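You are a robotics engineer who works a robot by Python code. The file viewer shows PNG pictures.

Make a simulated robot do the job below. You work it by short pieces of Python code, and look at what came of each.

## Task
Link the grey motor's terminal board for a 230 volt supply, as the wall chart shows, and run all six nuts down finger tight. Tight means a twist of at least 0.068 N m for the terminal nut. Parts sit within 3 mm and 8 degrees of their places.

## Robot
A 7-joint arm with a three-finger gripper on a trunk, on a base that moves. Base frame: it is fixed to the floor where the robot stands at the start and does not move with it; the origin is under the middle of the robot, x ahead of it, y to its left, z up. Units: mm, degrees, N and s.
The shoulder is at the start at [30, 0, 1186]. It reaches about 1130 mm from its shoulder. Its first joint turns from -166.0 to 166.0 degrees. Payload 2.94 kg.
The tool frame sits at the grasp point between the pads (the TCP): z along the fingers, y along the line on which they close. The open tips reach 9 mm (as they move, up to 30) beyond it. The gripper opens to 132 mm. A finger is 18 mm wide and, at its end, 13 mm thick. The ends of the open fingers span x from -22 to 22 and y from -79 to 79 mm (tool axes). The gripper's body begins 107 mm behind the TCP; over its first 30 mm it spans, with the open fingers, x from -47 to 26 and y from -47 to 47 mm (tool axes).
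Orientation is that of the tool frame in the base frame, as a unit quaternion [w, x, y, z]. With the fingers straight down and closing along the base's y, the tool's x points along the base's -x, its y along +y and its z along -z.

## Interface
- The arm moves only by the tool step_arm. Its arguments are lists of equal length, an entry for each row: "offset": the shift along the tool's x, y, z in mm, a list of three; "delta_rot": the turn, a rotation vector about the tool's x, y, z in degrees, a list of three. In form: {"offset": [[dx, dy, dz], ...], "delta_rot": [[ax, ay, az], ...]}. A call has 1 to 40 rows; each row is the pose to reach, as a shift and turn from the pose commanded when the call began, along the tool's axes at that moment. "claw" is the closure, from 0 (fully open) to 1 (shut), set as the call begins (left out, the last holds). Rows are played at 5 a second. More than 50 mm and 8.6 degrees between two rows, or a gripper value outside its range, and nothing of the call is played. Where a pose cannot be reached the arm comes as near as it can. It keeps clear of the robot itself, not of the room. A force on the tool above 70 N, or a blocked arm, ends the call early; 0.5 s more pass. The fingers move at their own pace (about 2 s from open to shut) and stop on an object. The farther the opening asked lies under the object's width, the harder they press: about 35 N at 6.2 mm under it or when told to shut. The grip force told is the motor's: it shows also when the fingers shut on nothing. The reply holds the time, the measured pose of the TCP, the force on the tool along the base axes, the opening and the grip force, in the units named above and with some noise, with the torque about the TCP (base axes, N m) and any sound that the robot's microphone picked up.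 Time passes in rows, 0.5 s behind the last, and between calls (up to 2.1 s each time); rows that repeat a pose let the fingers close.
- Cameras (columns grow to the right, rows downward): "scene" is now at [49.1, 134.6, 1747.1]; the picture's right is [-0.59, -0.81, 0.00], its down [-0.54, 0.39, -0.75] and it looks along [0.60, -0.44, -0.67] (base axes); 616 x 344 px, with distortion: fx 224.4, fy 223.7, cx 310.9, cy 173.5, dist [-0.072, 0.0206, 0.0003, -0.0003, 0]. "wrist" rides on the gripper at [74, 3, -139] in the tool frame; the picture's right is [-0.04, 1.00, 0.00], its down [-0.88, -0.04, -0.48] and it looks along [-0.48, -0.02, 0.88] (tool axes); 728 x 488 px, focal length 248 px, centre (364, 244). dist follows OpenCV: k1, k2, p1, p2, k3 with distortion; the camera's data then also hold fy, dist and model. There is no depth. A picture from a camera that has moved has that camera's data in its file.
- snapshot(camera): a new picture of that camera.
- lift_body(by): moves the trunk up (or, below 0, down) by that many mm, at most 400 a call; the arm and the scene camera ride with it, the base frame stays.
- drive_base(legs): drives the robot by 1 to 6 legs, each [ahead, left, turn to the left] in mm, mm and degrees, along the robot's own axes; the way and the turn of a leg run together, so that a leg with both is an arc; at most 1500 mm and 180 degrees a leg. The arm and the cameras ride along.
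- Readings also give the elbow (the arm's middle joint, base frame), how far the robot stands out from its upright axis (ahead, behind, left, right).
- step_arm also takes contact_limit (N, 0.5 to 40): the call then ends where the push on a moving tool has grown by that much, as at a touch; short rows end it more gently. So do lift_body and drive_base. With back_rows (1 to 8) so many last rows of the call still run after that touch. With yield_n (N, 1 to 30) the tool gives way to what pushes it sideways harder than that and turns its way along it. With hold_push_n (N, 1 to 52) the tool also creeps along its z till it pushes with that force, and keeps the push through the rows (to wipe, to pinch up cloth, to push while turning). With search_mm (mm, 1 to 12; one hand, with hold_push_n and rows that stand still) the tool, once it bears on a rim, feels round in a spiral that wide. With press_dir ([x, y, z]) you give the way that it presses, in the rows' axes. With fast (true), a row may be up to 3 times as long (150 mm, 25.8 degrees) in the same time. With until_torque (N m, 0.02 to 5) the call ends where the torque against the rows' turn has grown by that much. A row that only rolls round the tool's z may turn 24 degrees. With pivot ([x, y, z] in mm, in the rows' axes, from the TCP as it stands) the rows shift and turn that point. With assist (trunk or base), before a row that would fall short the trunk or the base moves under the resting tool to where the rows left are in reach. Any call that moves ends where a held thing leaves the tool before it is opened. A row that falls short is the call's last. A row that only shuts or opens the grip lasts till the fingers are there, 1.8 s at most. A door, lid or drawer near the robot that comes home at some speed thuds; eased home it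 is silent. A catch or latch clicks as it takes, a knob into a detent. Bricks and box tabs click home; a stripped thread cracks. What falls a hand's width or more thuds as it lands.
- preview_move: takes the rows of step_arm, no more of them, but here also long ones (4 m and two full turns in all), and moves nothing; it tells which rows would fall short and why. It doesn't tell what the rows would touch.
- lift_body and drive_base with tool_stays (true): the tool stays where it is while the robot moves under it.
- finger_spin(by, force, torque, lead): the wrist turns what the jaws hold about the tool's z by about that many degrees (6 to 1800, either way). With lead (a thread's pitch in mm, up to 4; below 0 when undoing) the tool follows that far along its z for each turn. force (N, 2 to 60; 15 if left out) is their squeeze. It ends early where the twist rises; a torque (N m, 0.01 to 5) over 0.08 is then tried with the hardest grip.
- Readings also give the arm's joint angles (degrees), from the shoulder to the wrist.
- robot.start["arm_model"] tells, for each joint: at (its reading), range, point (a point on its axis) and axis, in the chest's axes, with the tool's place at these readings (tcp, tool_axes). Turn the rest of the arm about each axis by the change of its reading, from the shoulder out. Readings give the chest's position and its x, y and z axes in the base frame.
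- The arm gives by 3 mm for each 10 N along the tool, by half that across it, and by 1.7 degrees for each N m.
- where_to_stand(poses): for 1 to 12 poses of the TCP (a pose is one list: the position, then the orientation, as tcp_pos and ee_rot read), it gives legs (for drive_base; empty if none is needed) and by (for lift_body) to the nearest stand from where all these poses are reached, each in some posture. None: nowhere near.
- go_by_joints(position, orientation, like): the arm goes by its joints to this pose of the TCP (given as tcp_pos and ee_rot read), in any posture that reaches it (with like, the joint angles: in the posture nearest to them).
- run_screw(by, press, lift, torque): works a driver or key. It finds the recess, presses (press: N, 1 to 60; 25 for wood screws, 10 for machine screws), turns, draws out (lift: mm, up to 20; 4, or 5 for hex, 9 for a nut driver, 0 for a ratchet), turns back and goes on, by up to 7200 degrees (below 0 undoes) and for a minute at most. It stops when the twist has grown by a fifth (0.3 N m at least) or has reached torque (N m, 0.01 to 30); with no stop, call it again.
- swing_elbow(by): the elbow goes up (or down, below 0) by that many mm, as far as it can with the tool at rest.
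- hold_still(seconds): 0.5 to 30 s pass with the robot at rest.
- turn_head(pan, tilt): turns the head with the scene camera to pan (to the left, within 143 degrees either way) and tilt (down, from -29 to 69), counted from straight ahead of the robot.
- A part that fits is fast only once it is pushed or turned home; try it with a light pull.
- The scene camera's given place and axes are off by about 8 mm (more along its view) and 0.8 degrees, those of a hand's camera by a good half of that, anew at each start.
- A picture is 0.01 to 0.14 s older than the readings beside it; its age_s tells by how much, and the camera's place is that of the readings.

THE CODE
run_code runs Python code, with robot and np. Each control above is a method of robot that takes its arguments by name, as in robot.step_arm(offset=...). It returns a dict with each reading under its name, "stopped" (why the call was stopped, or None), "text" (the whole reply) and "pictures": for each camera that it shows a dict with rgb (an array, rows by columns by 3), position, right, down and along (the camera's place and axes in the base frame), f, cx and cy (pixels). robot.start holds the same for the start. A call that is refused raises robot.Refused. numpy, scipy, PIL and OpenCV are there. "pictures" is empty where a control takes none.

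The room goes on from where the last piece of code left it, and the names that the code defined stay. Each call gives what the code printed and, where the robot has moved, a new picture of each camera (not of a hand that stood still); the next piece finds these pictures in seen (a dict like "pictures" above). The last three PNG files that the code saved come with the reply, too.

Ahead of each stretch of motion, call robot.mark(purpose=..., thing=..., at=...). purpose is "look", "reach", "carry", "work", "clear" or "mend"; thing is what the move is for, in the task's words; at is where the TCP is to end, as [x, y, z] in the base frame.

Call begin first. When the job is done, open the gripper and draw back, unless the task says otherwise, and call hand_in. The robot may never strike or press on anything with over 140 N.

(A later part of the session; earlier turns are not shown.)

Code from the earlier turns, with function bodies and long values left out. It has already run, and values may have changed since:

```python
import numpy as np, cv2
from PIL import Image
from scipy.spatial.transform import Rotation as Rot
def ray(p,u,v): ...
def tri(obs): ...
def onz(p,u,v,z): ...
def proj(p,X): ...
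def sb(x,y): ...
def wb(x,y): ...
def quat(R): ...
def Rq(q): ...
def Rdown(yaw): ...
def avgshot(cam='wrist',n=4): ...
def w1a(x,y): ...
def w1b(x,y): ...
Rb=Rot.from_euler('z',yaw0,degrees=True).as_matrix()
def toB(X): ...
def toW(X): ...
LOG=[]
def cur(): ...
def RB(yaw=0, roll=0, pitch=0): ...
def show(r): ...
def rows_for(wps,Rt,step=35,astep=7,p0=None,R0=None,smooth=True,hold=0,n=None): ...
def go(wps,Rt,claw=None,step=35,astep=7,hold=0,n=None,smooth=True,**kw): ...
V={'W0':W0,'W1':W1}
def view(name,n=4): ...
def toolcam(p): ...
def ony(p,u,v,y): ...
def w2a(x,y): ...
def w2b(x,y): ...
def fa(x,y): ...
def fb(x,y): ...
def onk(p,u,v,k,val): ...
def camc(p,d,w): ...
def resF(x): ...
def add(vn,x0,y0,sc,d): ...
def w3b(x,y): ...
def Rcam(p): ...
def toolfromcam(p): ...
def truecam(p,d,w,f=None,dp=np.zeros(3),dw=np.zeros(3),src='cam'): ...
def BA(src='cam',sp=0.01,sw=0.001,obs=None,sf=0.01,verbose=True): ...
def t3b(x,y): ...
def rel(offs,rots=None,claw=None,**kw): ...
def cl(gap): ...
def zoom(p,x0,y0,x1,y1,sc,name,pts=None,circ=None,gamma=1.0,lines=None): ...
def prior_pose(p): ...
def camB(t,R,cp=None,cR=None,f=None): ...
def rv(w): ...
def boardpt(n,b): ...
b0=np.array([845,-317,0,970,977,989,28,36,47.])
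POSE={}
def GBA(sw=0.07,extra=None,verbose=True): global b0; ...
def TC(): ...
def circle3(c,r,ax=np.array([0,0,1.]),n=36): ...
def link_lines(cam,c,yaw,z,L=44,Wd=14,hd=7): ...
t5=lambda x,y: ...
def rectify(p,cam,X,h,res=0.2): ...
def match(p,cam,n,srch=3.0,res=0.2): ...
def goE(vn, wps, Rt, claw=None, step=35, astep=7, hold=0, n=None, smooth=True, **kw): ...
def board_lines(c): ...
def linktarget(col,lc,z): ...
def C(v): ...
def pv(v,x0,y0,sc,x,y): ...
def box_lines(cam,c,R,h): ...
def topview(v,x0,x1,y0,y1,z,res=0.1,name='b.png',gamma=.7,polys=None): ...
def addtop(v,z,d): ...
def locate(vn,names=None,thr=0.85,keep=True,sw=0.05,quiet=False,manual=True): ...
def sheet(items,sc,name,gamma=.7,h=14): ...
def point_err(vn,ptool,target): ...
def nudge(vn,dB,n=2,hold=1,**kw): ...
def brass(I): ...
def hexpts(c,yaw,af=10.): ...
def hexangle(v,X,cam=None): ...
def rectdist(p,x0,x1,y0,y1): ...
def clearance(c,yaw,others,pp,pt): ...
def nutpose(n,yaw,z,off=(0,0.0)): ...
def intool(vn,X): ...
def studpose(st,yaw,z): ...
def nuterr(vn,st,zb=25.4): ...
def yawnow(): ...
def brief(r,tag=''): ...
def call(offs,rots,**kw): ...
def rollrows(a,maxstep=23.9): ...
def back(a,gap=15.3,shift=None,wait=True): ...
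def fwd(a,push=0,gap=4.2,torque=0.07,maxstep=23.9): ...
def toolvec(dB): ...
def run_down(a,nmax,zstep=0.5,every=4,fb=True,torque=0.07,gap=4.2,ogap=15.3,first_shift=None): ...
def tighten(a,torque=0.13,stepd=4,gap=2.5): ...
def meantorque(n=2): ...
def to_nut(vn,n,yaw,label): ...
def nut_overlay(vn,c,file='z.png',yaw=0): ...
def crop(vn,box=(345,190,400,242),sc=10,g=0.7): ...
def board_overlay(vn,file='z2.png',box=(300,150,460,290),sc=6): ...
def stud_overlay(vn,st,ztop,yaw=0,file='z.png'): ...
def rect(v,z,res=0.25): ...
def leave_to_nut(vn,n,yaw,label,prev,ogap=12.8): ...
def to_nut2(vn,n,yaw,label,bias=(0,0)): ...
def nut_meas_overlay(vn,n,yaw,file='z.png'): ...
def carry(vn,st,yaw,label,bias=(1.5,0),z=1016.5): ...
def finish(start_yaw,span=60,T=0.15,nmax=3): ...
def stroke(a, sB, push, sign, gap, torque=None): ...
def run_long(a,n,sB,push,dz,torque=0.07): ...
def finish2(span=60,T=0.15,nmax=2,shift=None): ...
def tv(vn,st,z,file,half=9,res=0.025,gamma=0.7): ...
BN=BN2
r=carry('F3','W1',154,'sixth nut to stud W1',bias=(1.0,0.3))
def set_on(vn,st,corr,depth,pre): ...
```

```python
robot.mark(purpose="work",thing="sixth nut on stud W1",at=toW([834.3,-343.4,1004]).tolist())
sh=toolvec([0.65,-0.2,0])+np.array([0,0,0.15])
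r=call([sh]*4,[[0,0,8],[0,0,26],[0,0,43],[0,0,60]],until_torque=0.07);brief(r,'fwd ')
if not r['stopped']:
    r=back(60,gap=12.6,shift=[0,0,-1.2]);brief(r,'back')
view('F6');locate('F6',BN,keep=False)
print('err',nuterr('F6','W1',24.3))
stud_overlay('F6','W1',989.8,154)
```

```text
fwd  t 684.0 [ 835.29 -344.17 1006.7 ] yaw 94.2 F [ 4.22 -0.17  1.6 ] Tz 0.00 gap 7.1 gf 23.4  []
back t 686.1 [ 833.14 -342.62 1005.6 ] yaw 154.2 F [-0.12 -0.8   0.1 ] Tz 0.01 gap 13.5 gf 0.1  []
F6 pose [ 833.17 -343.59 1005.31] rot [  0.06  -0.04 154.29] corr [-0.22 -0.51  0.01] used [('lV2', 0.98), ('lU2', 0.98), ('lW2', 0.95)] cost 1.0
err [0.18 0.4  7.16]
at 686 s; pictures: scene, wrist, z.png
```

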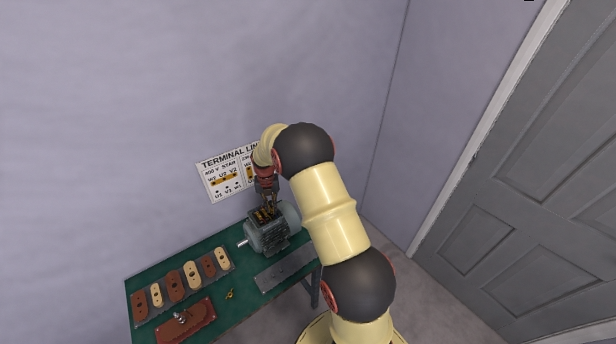

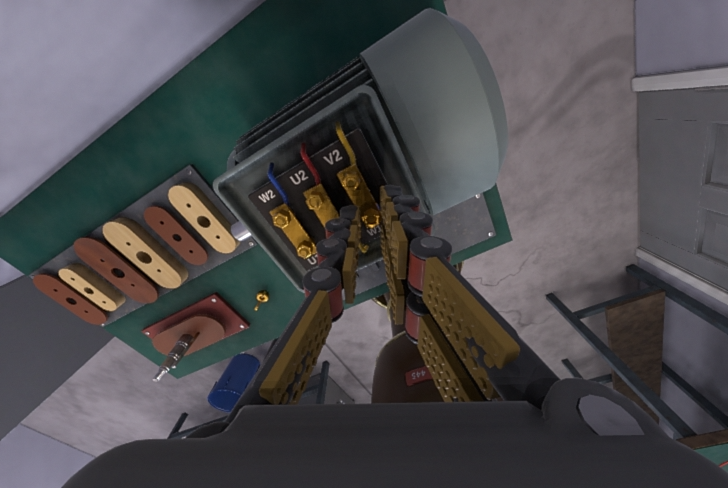

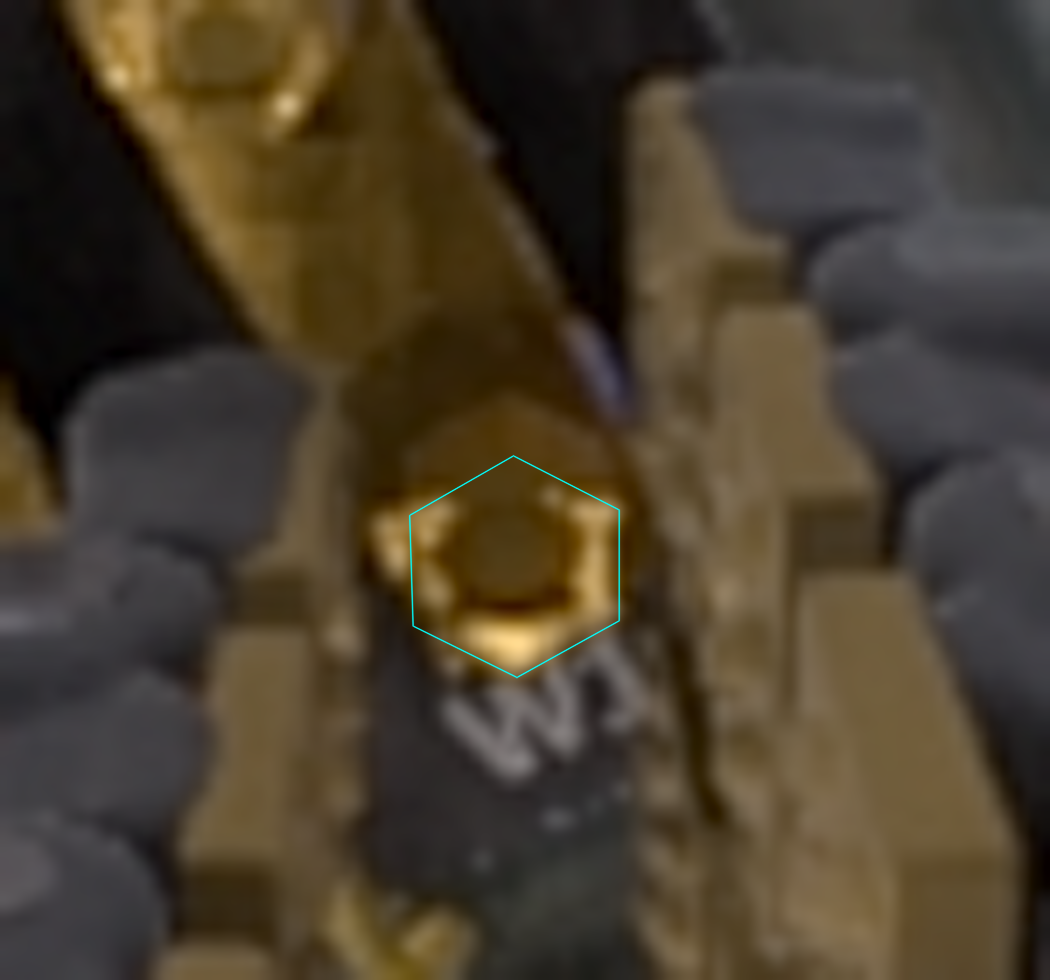

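```python
ok=True
for i in range(6):
    r=fwd(60,push=0.7,gap=4.4);brief(r,'fwd ')
    if r['stopped']: ok=False;break
    sh=np.array([0,0,-0.75])+(toolvec([0.6,0,0]) if i==0 else 0)
    r=back(60,gap=12.6,shift=sh);brief(r,'back')
if ok: print(run_down(60,8,zstep=0.2,every=3,gap=4.4,ogap=12.6))
view('F7');locate('F7',BN,keep=False)
print('err',nuterr('F7','W1',24.3))
stud_overlay('F7','W1',987.6,yawnow())
```

```text
fwd  t 688.0 [ 835.21 -343.73 1005.8 ] yaw 94.2 F [3.96 0.01 0.  ] Tz -0.02 gap 7.7 gf 16.1  []
back t 690.1 [ 834.   -342.86 1005.8 ] yaw 154.4 F [ 0.69 -0.51  0.4 ] Tz 0.02 gap 12.7 gf 0.0  []
fwd  t 691.8 [ 835.26 -344.27 1004.9 ] yaw 94.1 F [ 2.76 -0.9  -0.6 ] Tz 0.01 gap 7.3 gf 23.8  []
back t 693.8 [ 832.33 -343.63 1005.8 ] yaw 154.4 F [-0.63 -0.75 -0.4 ] Tz -0.03 gap 13.7 gf 0.0  []
fwd  t 696.0 [ 835.51 -344.86 1005.5 ] yaw 93.9 F [ 3.78 -0.98  2.  ] Tz -0.01 gap 7.4 gf 23.2  []
back t 697.6 [ 833.57 -344.72 1006.5 ] yaw 154.2 F [ 0.6  -0.07  0.7 ] Tz 0.00 gap 13.6 gf 0.0  []
fwd  t 699.6 [ 834.61 -343.66 1005.1 ] yaw 94.0 F [ 2.28 -0.76 -0.1 ] Tz 0.02 gap 7.1 gf 22.8  []
back t 701.5 [ 834.7  -343.69 1006.  ] yaw 154.4 F [-0.06 -0.19  0.2 ] Tz -0.01 gap 13.6 gf 0.0  []
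fwd  t 703.6 [ 833.7  -344.65 1005.4 ] yaw 94.0 F [ 2.9  -0.41 -0.4 ] Tz -0.02 gap 7.4 gf 17.7  []
back t 705.6 [ 834.95 -343.55 1006.  ] yaw 154.4 F [-0.45 -0.49  0.8 ] Tz 0.02 gap 12.8 gf 0.1  []
fwd  t 707.7 [ 836.31 -344.98 1006.1 ] yaw 94.0 F [ 3.1  -1.51  0.7 ] Tz 0.00 gap 7.1 gf 22.8  []
back t 709.4 [ 835.91 -344.56 1006.  ] yaw 154.4 F [ 0.7 -0.1  0.1] Tz 0.00 gap 13.8 gf 0.0  []
fwd  t 711.3 [ 836.31 -344.98 1005.9 ] yaw 94.0 F [ 2.05 -0.48  0.3 ] Tz 0.03 gap 7.3 gf 23.1  []
back t 713.0 [ 834.37 -343.39 1006.3 ] yaw 154.6 F [ 0.1  -0.76  0.7 ] Tz 0.00 gap 13.6 gf 0.1  []
fwd  t 715.0 [ 836.23 -344.54 1006.4 ] yaw 94.1 F [1.39 0.12 0.9 ] Tz 0.00 gap 7.1 gf 23.8  []
back t 716.7 [ 835.14 -342.88 1008.2 ] yaw 154.6 F [-0.77 -0.51  0.8 ] Tz -0.02 gap 13.5 gf 0.1  []
fwd  t 718.6 [ 835.53 -343.72 1005.5 ] yaw 93.8 F [ 3.91 -1.23  0.5 ] Tz -0.02 gap 7.3 gf 23.2  []
back t 720.2 [ 834.45 -343.1  1005.9 ] yaw 154.4 F [ 0.33 -1.03 -0.3 ] Tz -0.01 gap 13.6 gf 0.0  []
fwd  t 722.1 [ 835.42 -344.1  1005.3 ] yaw 94.0 F [ 2.14 -0.51  0.9 ] Tz 0.00 gap 7.1 gf 23.3  []
back t 723.6 [ 834.84 -343.94 1006.8 ] yaw 154.4 F [-0.78 -0.19  0.3 ] Tz 0.01 gap 13.5 gf 0.0  []
fwd  t 725.5 [ 835.48 -343.5  1006.  ] yaw 94.1 F [0.56 0.15 0.2 ] Tz 0.01 gap 7.2 gf 24.6  []
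back t 727.2 [ 833.75 -343.73 1006.4 ] yaw 154.6 F [ 0.22  0.77 -0.3 ] Tz 0.01 gap 13.6 gf 0.0  []
fwd  t 729.0 [ 835.77 -344.31 1005.9 ] yaw 94.0 F [ 3.3  -0.11  0.7 ] Tz -0.01 gap 7.3 gf 23.8  []
back t 730.9 [ 835.35 -344.71 1005.9 ] yaw 154.5 F [ 0.55 -0.26  0.1 ] Tz -0.01 gap 13.7 gf 0.0  []
fwd  t 732.8 [ 834.62 -343.98 1004.2 ] yaw 94.0 F [ 2.4   0.04 -0.2 ] Tz 0.03 gap 7.2 gf 23.8  []
back t 734.5 [ 835.07 -343.48 1005.  ] yaw 154.5 F [ 0.03  0.82 -0.4 ] Tz 0.01 gap 13.5 gf 0.0  []
fwd  t 736.5 [ 835.68 -343.55 1006.  ] yaw 94.1 F [2.05 0.25 1.1 ] Tz 0.01 gap 6.9 gf 23.7  []
back t 738.0 [ 834.73 -345.05 1005.  ] yaw 154.4 F [0.08 0.29 1.  ] Tz 0.00 gap 13.5 gf 0.0  []
more
F7 pose [ 834.3  -344.14 1005.85] rot [  0.04  -0.05 154.34] corr [-0.96  0.44  0.31] used [('lV2', 0.98), ('lU2', 0.98), ('lW2', 0.96)] cost 3.4
err [-0.97  0.95  6.62]
at 738 s; pictures: scene, wrist, z.png
```

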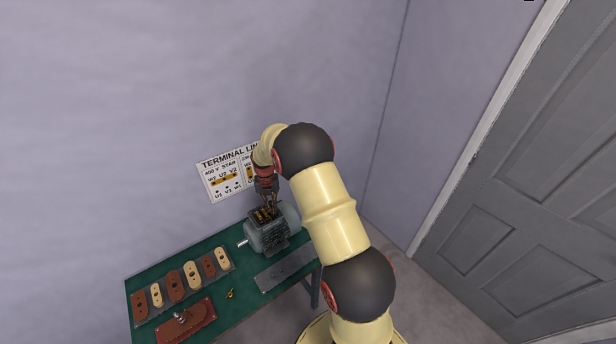

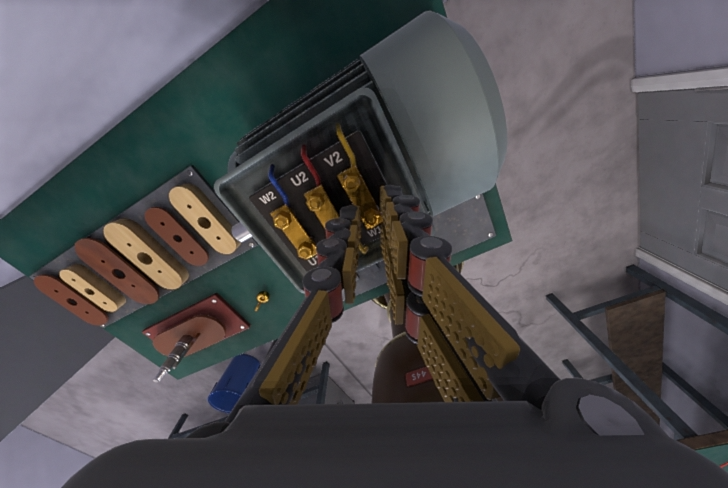

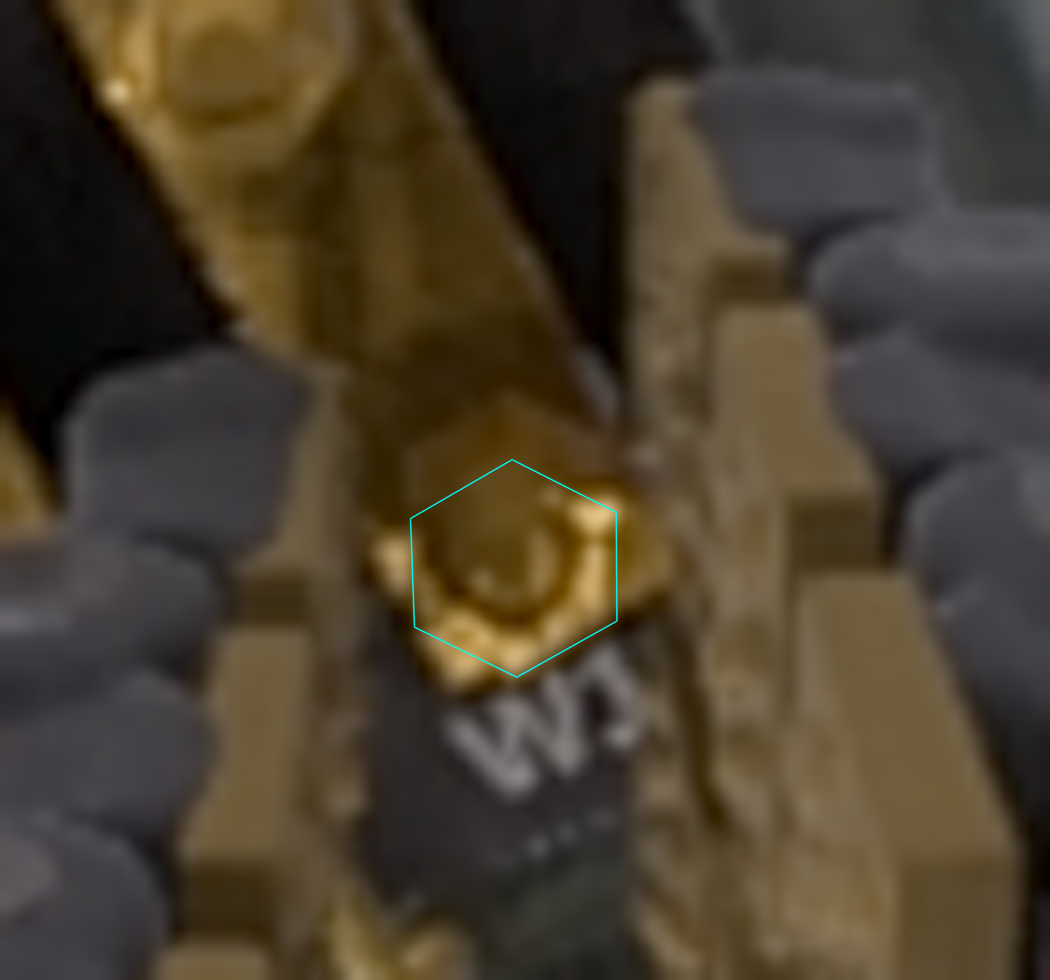

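```python
print(run_down(60,13,zstep=0.35,every=2,gap=4.4,ogap=12.6))
view('F8');locate('F8',BN,keep=False)
print('err',nuterr('F8','W1',24.3))
stud_overlay('F8','W1',986.2,yawnow())
```

```text
fwd  t 739.6 [ 835.18 -345.28 1005.  ] yaw 94.0 F [2.32 1.21 0.3 ] Tz 0.03 gap 7.3 gf 23.1  []
back t 741.1 [ 834.78 -342.67 1005.9 ] yaw 154.4 F [ 0.78  0.19 -0.6 ] Tz -0.01 gap 13.8 gf 0.1  []
fwd  t 742.5 [ 834.81 -344.76 1005.1 ] yaw 94.0 F [ 2.18 -0.73  0.1 ] Tz 0.00 gap 7.0 gf 24.5  []
back t 744.2 [ 834.74 -343.18 1006.3 ] yaw 154.5 F [-0.21  0.37 -0.3 ] Tz 0.00 gap 13.6 gf 0.1  []
fwd  t 746.0 [ 834.82 -344.35 1005.2 ] yaw 94.0 F [ 3.06 -0.57 -0.3 ] Tz 0.04 gap 7.3 gf 22.0  []
back t 747.9 [ 833.79 -343.95 1004.9 ] yaw 154.5 F [-0.96 -0.45  0.6 ] Tz 0.02 gap 13.6 gf 0.0  []
fwd  t 749.4 [ 834.56 -344.9  1005.2 ] yaw 94.0 F [ 3.2  -1.54  0.1 ] Tz 0.01 gap 7.5 gf 23.1  []
back t 751.4 [ 834.26 -344.5  1005.2 ] yaw 154.4 F [ 0.45 -0.23  0.1 ] Tz 0.02 gap 13.8 gf 0.0  []
fwd  t 753.2 [ 835.37 -343.88 1004.9 ] yaw 94.0 F [ 2.47 -0.81  0.3 ] Tz 0.02 gap 7.2 gf 23.5  []
back t 755.0 [ 834.93 -343.96 1004.2 ] yaw 154.1 F [0.01 0.41 0.7 ] Tz 0.01 gap 13.5 gf 0.1  []
fwd  t 757.0 [ 835.68 -344.28 1003.6 ] yaw 94.2 F [ 1.43 -0.1  -0.3 ] Tz 0.01 gap 7.0 gf 23.3  []
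back t 759.1 [ 834.98 -344.18 1005.5 ] yaw 154.4 F [ 0.45 -0.23  0.8 ] Tz 0.00 gap 13.6 gf 0.0  []
fwd  t 761.1 [ 835.79 -343.9  1004.9 ] yaw 94.1 F [ 1.41 -0.51  0.5 ] Tz 0.05 gap 7.2 gf 22.1  []
back t 762.9 [ 835.31 -344.49 1005.6 ] yaw 154.6 F [ 0.29 -0.08 -1.5 ] Tz 0.02 gap 13.7 gf 0.0  []
fwd  t 764.8 [ 835.88 -343.2  1004.7 ] yaw 94.1 F [ 1.17  0.08 -0.6 ] Tz 0.00 gap 7.2 gf 22.7  []
back t 766.8 [ 834.4  -343.29 1005.2 ] yaw 154.4 F [-0.56 -0.15 -0.6 ] Tz 0.01 gap 13.4 gf 0.0  []
fwd  t 768.8 [ 835.25 -343.95 1002.5 ] yaw 112.2 F [ 1.33 -0.07  0.  ] Tz 0.00 gap 7.3 gf 22.8 stopped in row 4: the torque grew by the amount asked; the commanded pose is now the measured one []
stop
F8 pose [ 834.98 -343.56 1003.12] rot [  0.02  -0.29 112.16] corr [-0.39  0.2   0.56] used [('lU', 0.87), ('lU1', 0.96), ('lV2', 0.98), ('lU2', 0.97), ('lW2', 0.95)] cost 1.4
err [-0.95  0.13  9.35]
at 769 s; pictures: scene, wrist, z.png
```

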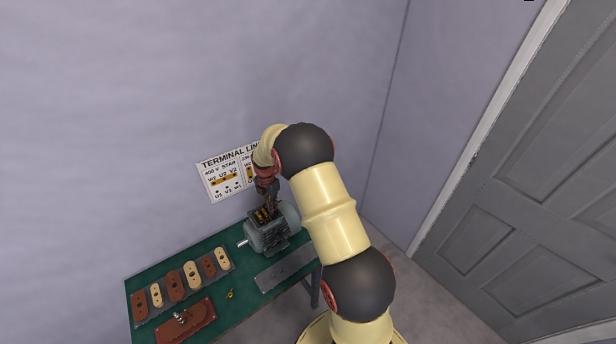

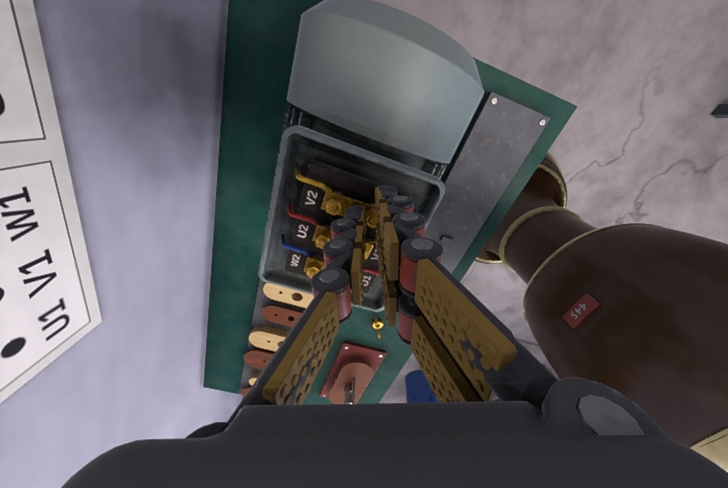

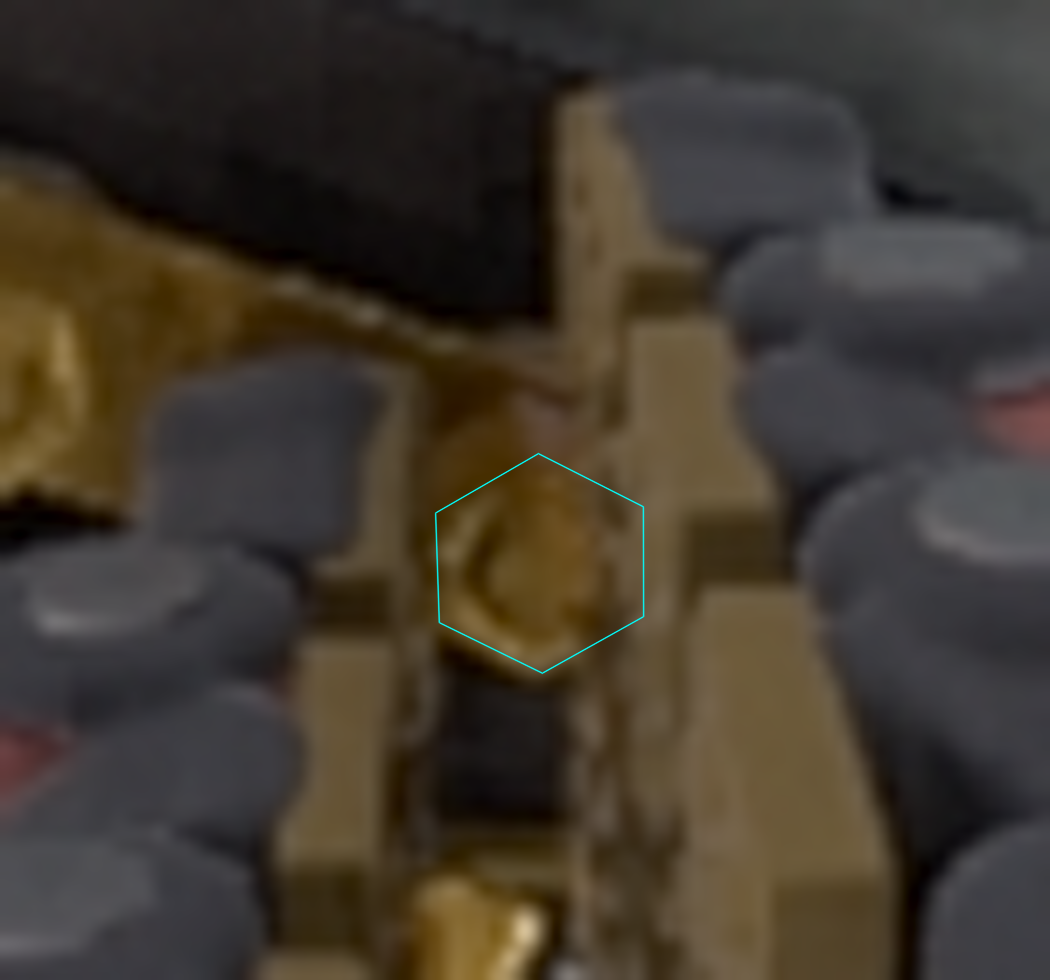

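```python
r=tighten(18,torque=0.17,stepd=7,gap=1.0)
a=154.3-yawnow();a=60 if a>55 else a
r=back(a,gap=12.6,shift=[0,0,-0.4]);brief(r,'back')
r=tighten(46,torque=0.16,stepd=7,gap=1.0)
if r['stopped']:
    r=call([[0,0,0]]*2,[[0,0,6],[0,0,12]],until_torque=0.3);brief(r,'ease on')
```

```text
tight t 770.5 [ 835.26 -344.27 1002.5 ] yaw 94.5 F [ 2.28 -2.21  1.  ] Tz 0.05 gap 7.3 gf 22.9  []
back t 772.2 [ 835.32 -344.07 1004.1 ] yaw 154.4 F [-0.43 -0.4   0.3 ] Tz 0.03 gap 13.5 gf 0.1  []
tight t 776.4 [ 835.06 -343.17 1004.9 ] yaw 114.5 F [ 0.98  0.86 -0.9 ] Tz -0.03 gap 7.4 gf 34.7 stopped in row 9: the torque grew by the amount asked; the commanded pose is now the measured one []
ease on t 777.2 [ 835.17 -343.51 1004.9 ] yaw 102.7 F [ 1.03 -0.4   1.1 ] Tz 0.16 gap 7.4 gf 34.6  []
at 777 s; pictures: scene, wrist
```

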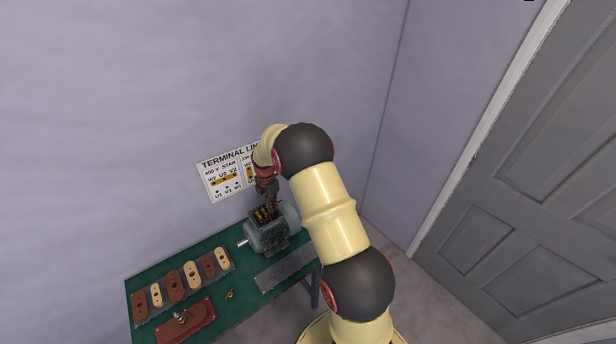

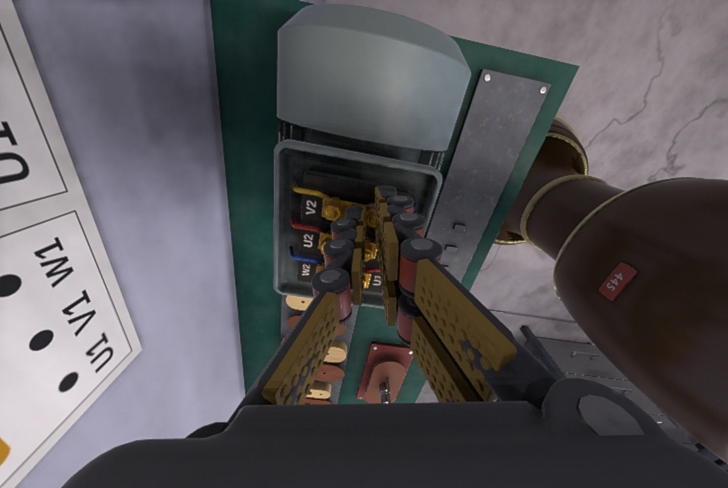

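```python
view('F9');locate('F9',BN,keep=False)
t=POSE['F9'][0]
robot.mark(purpose="clear",thing="sixth nut on stud W1",at=toW([t[0]-5,t[1],1062]).tolist())
r=call([[0,0,0],[0,0,-5],[0,0,-14],[0,0,-26]],[[0,0,0]]*4,claw=cl(12.8));brief(r,'clear')
r=rel([[0,0,-8],[0,0,-17],[0,0,-25],[0,0,-31],[0,0,-33]]+[[0,0,-33]]*4,claw=0.0)
view('G1',10);locate('G1',BN,keep=False)
topview('G1',805,890,-370,-262,986.3,res=0.1,name='b.png')
```

```text
F9 pose [ 834.99 -343.81 1003.9 ] rot [  0.03  -0.17 102.76] corr [-0.34 -0.22 -0.1 ] used [('lU', 0.86), ('lV2', 0.98), ('lU2', 0.96), ('lW2', 0.93)] cost 2.3
clear t 779.1 [ 835.29 -343.44 1030.2 ] yaw 102.4 F [ 0.04  0.51 -0.3 ] Tz -0.02 gap 13.2 gf 0.0  []
t 781.0 B [ 835.64 -343.33 1063.1 ] rot [  0.13  -0.02 102.15] F [-0.63  0.7   0.4 ] T [0.01 0.01 0.01] gap 132.0 gf 0.3 stop None
    ['mean force: [0.04, 0.22, 0.17]', "joints allow a turn about the tool's z of: [280.0, -60.0]"]
G1 pose [ 834.96 -343.13 1062.81] rot [  0.16  -0.   102.26] corr [-0.58  0.3  -0.07] used [('lW', 0.95), ('lV', 0.96), ('lU', 0.93), ('lW1', 0.95), ('lV1', 0.96), ('lU1', 0.93), ('lV2', 0.95), ('lU2', 0.95), ('lW2', 0.92)] cost 2.3
at 781 s; pictures: scene, wrist, b.png
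```

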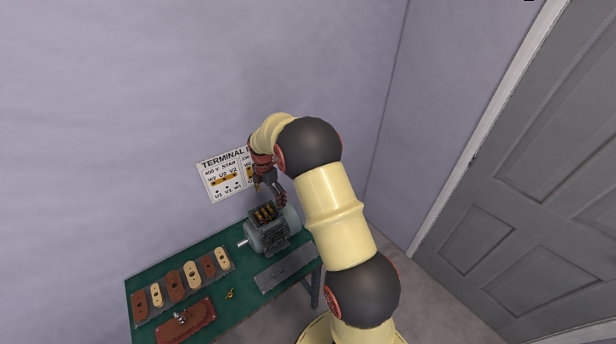

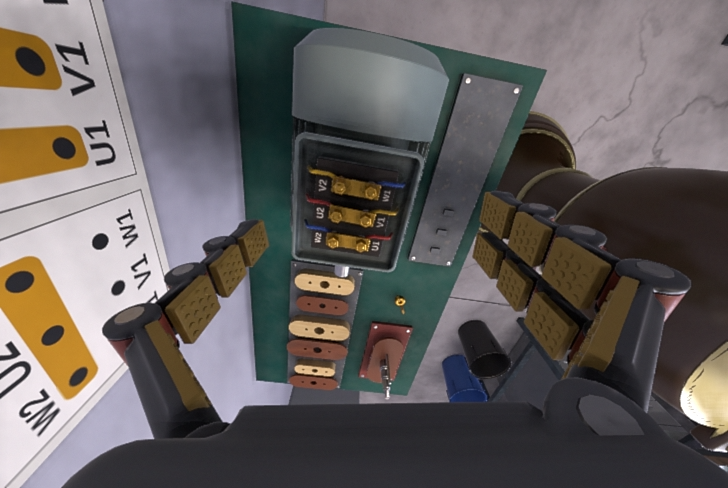

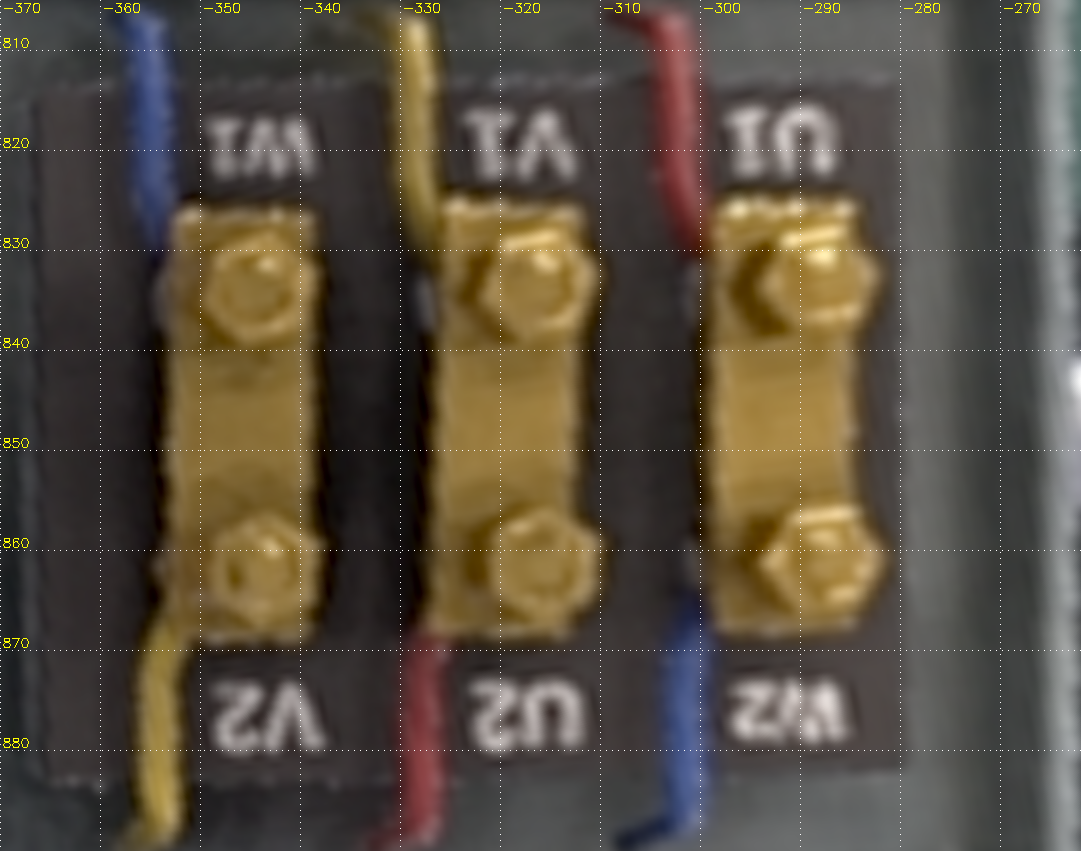

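```python
yw={'V1':-18,'U2':-72,'V2':-126.8,'W2':-87.4,'U1':36.5,'W1':102.7}
ims=[]
for st in ['W1','V1','U1','V2','U2','W2']:
    c=boardpt(st,b0);X=np.array([c[0],c[1],986.0]);res=0.05
    I=rectify(V['G1'],C('G1'),X,(9,9),res).astype(np.float32)
    I=cv2.addWeighted(I,2.2,cv2.GaussianBlur(I,(0,0),18),-1.2,0)
    I=np.clip(I*1.3,0,255).astype(np.uint8).copy()
    P_=hexpts(X,yw[st],af=12.5)
    cv2.polylines(I,[np.round(np.c_[(P_[:,1]-X[1]+9)/res,(P_[:,0]-X[0]+9)/res]).astype(np.int32)],True,(0,255,255),1,cv2.LINE_AA)
    cv2.putText(I,st,(5,25),0,0.8,(255,255,255),2);ims.append(I)
Image.fromarray(np.vstack([np.hstack(ims[:3]),np.hstack(ims[3:])])).save('z.png')
s=robot.snapshot(camera='scene')['pictures']['scene']
zoom(s,185,125,335,305,6,'z2.png')
```

```text
at 781 s; pictures: z.png, z2.png
```

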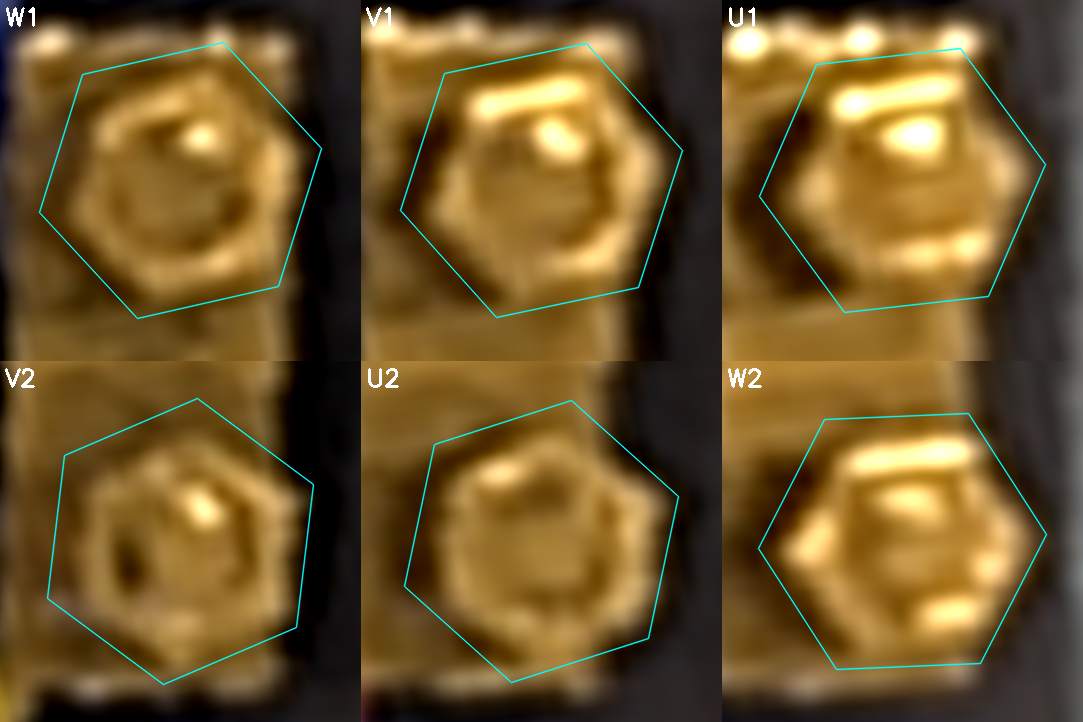

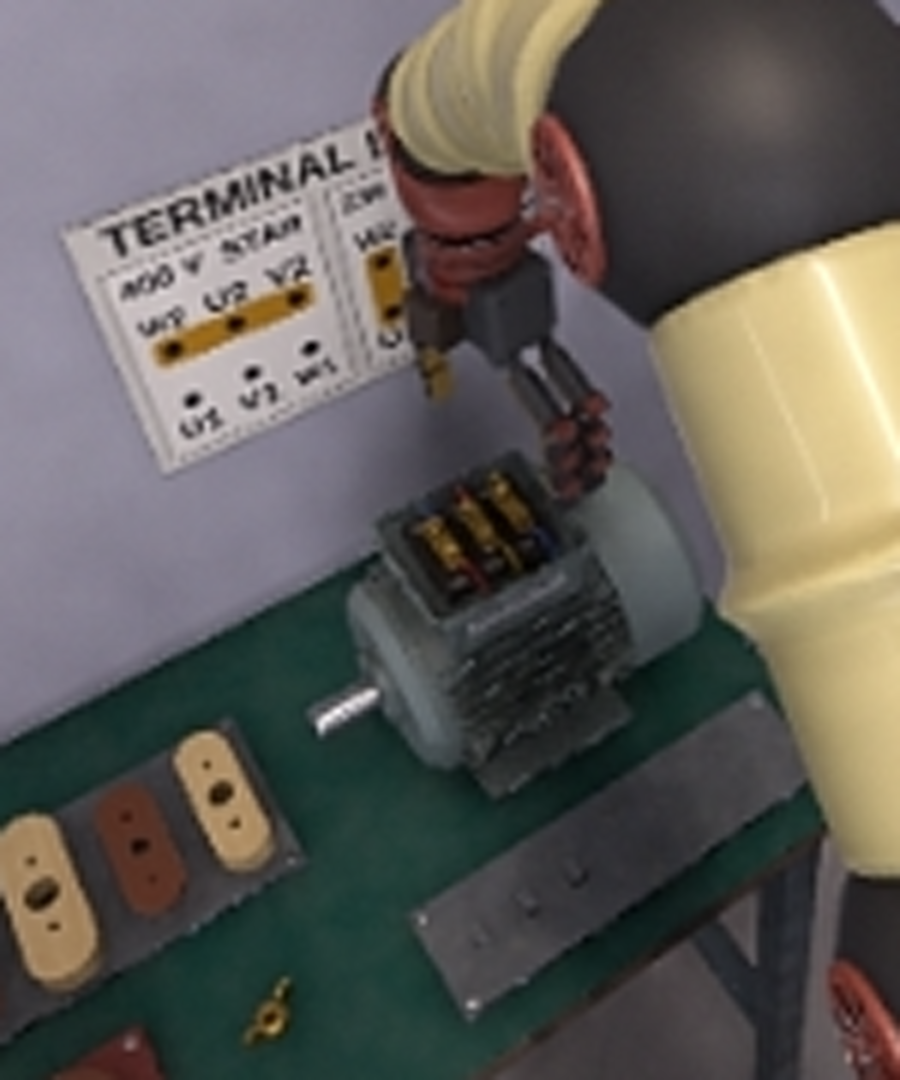

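```python
tg=[690,-335,1130]
robot.mark(purpose="clear",thing="grey motor's terminal board",at=toW(tg).tolist())
r=goE('G1',[[810,-342,1110],tg],RB(102.2),step=35,hold=1)
s=robot.snapshot(camera='scene')['pictures']['scene']
zoom(s,110,125,335,344,4,'z2.png')
```

```text
t 783.2 B [ 691.95 -335.42 1130.  ] rot [ -0.15  -0.11 102.41] F [0.34 0.84 0.3 ] T [ 0.01 -0.03  0.02] gap 131.5 gf 0.2 stop None
    ["joints allow a turn about the tool's z of: [280.0, -50.0]"]
at 783 s; pictures: scene, wrist, z2.png
```

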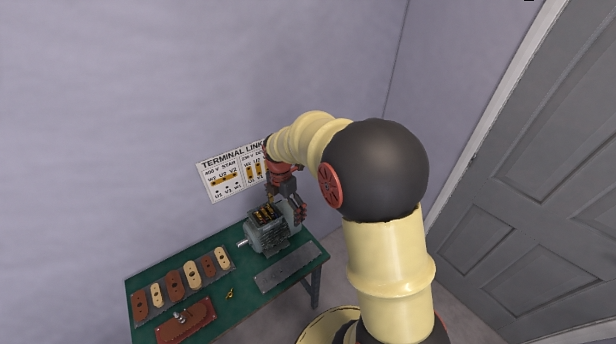

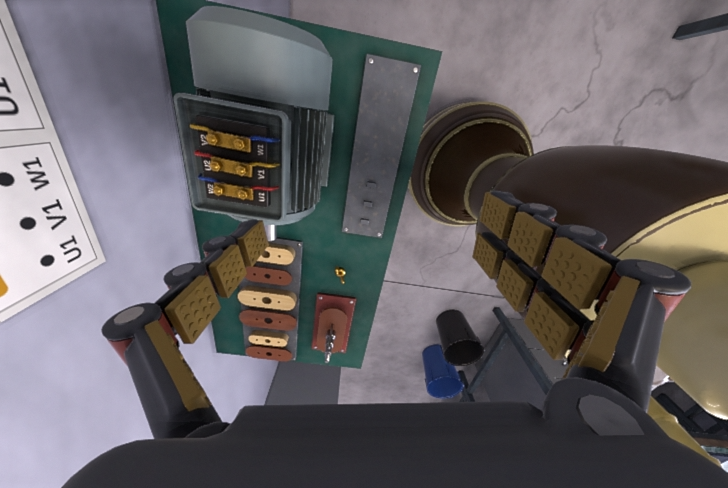

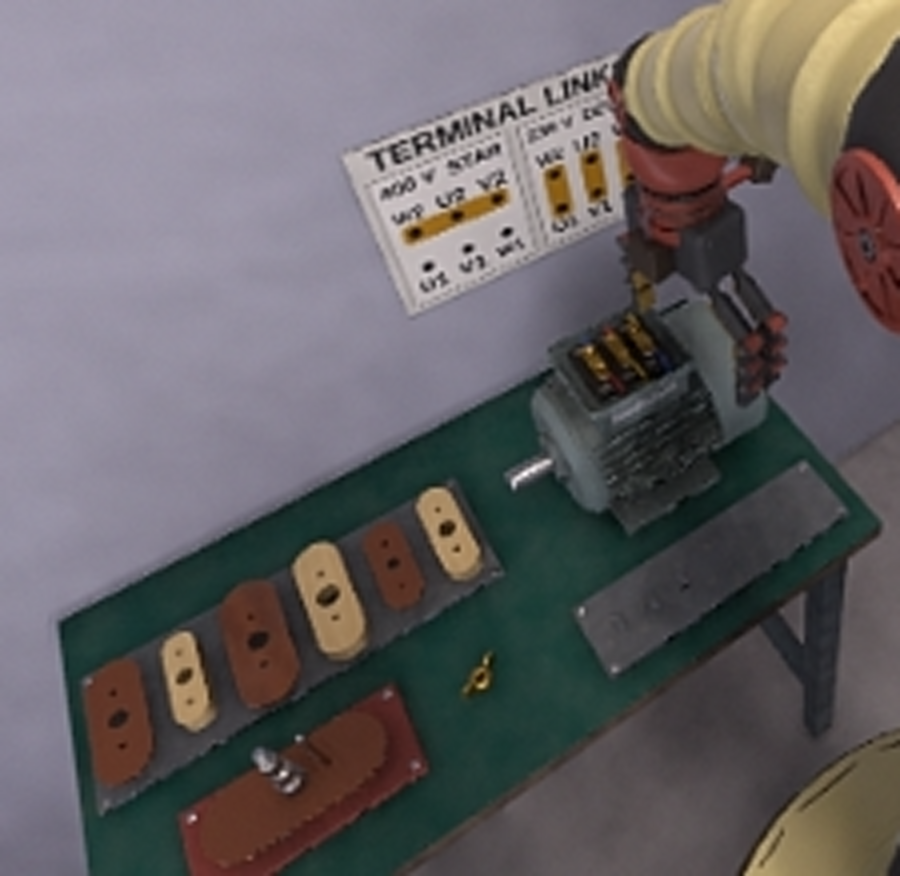

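Request:
hand_in()

```text
Handed in.
```

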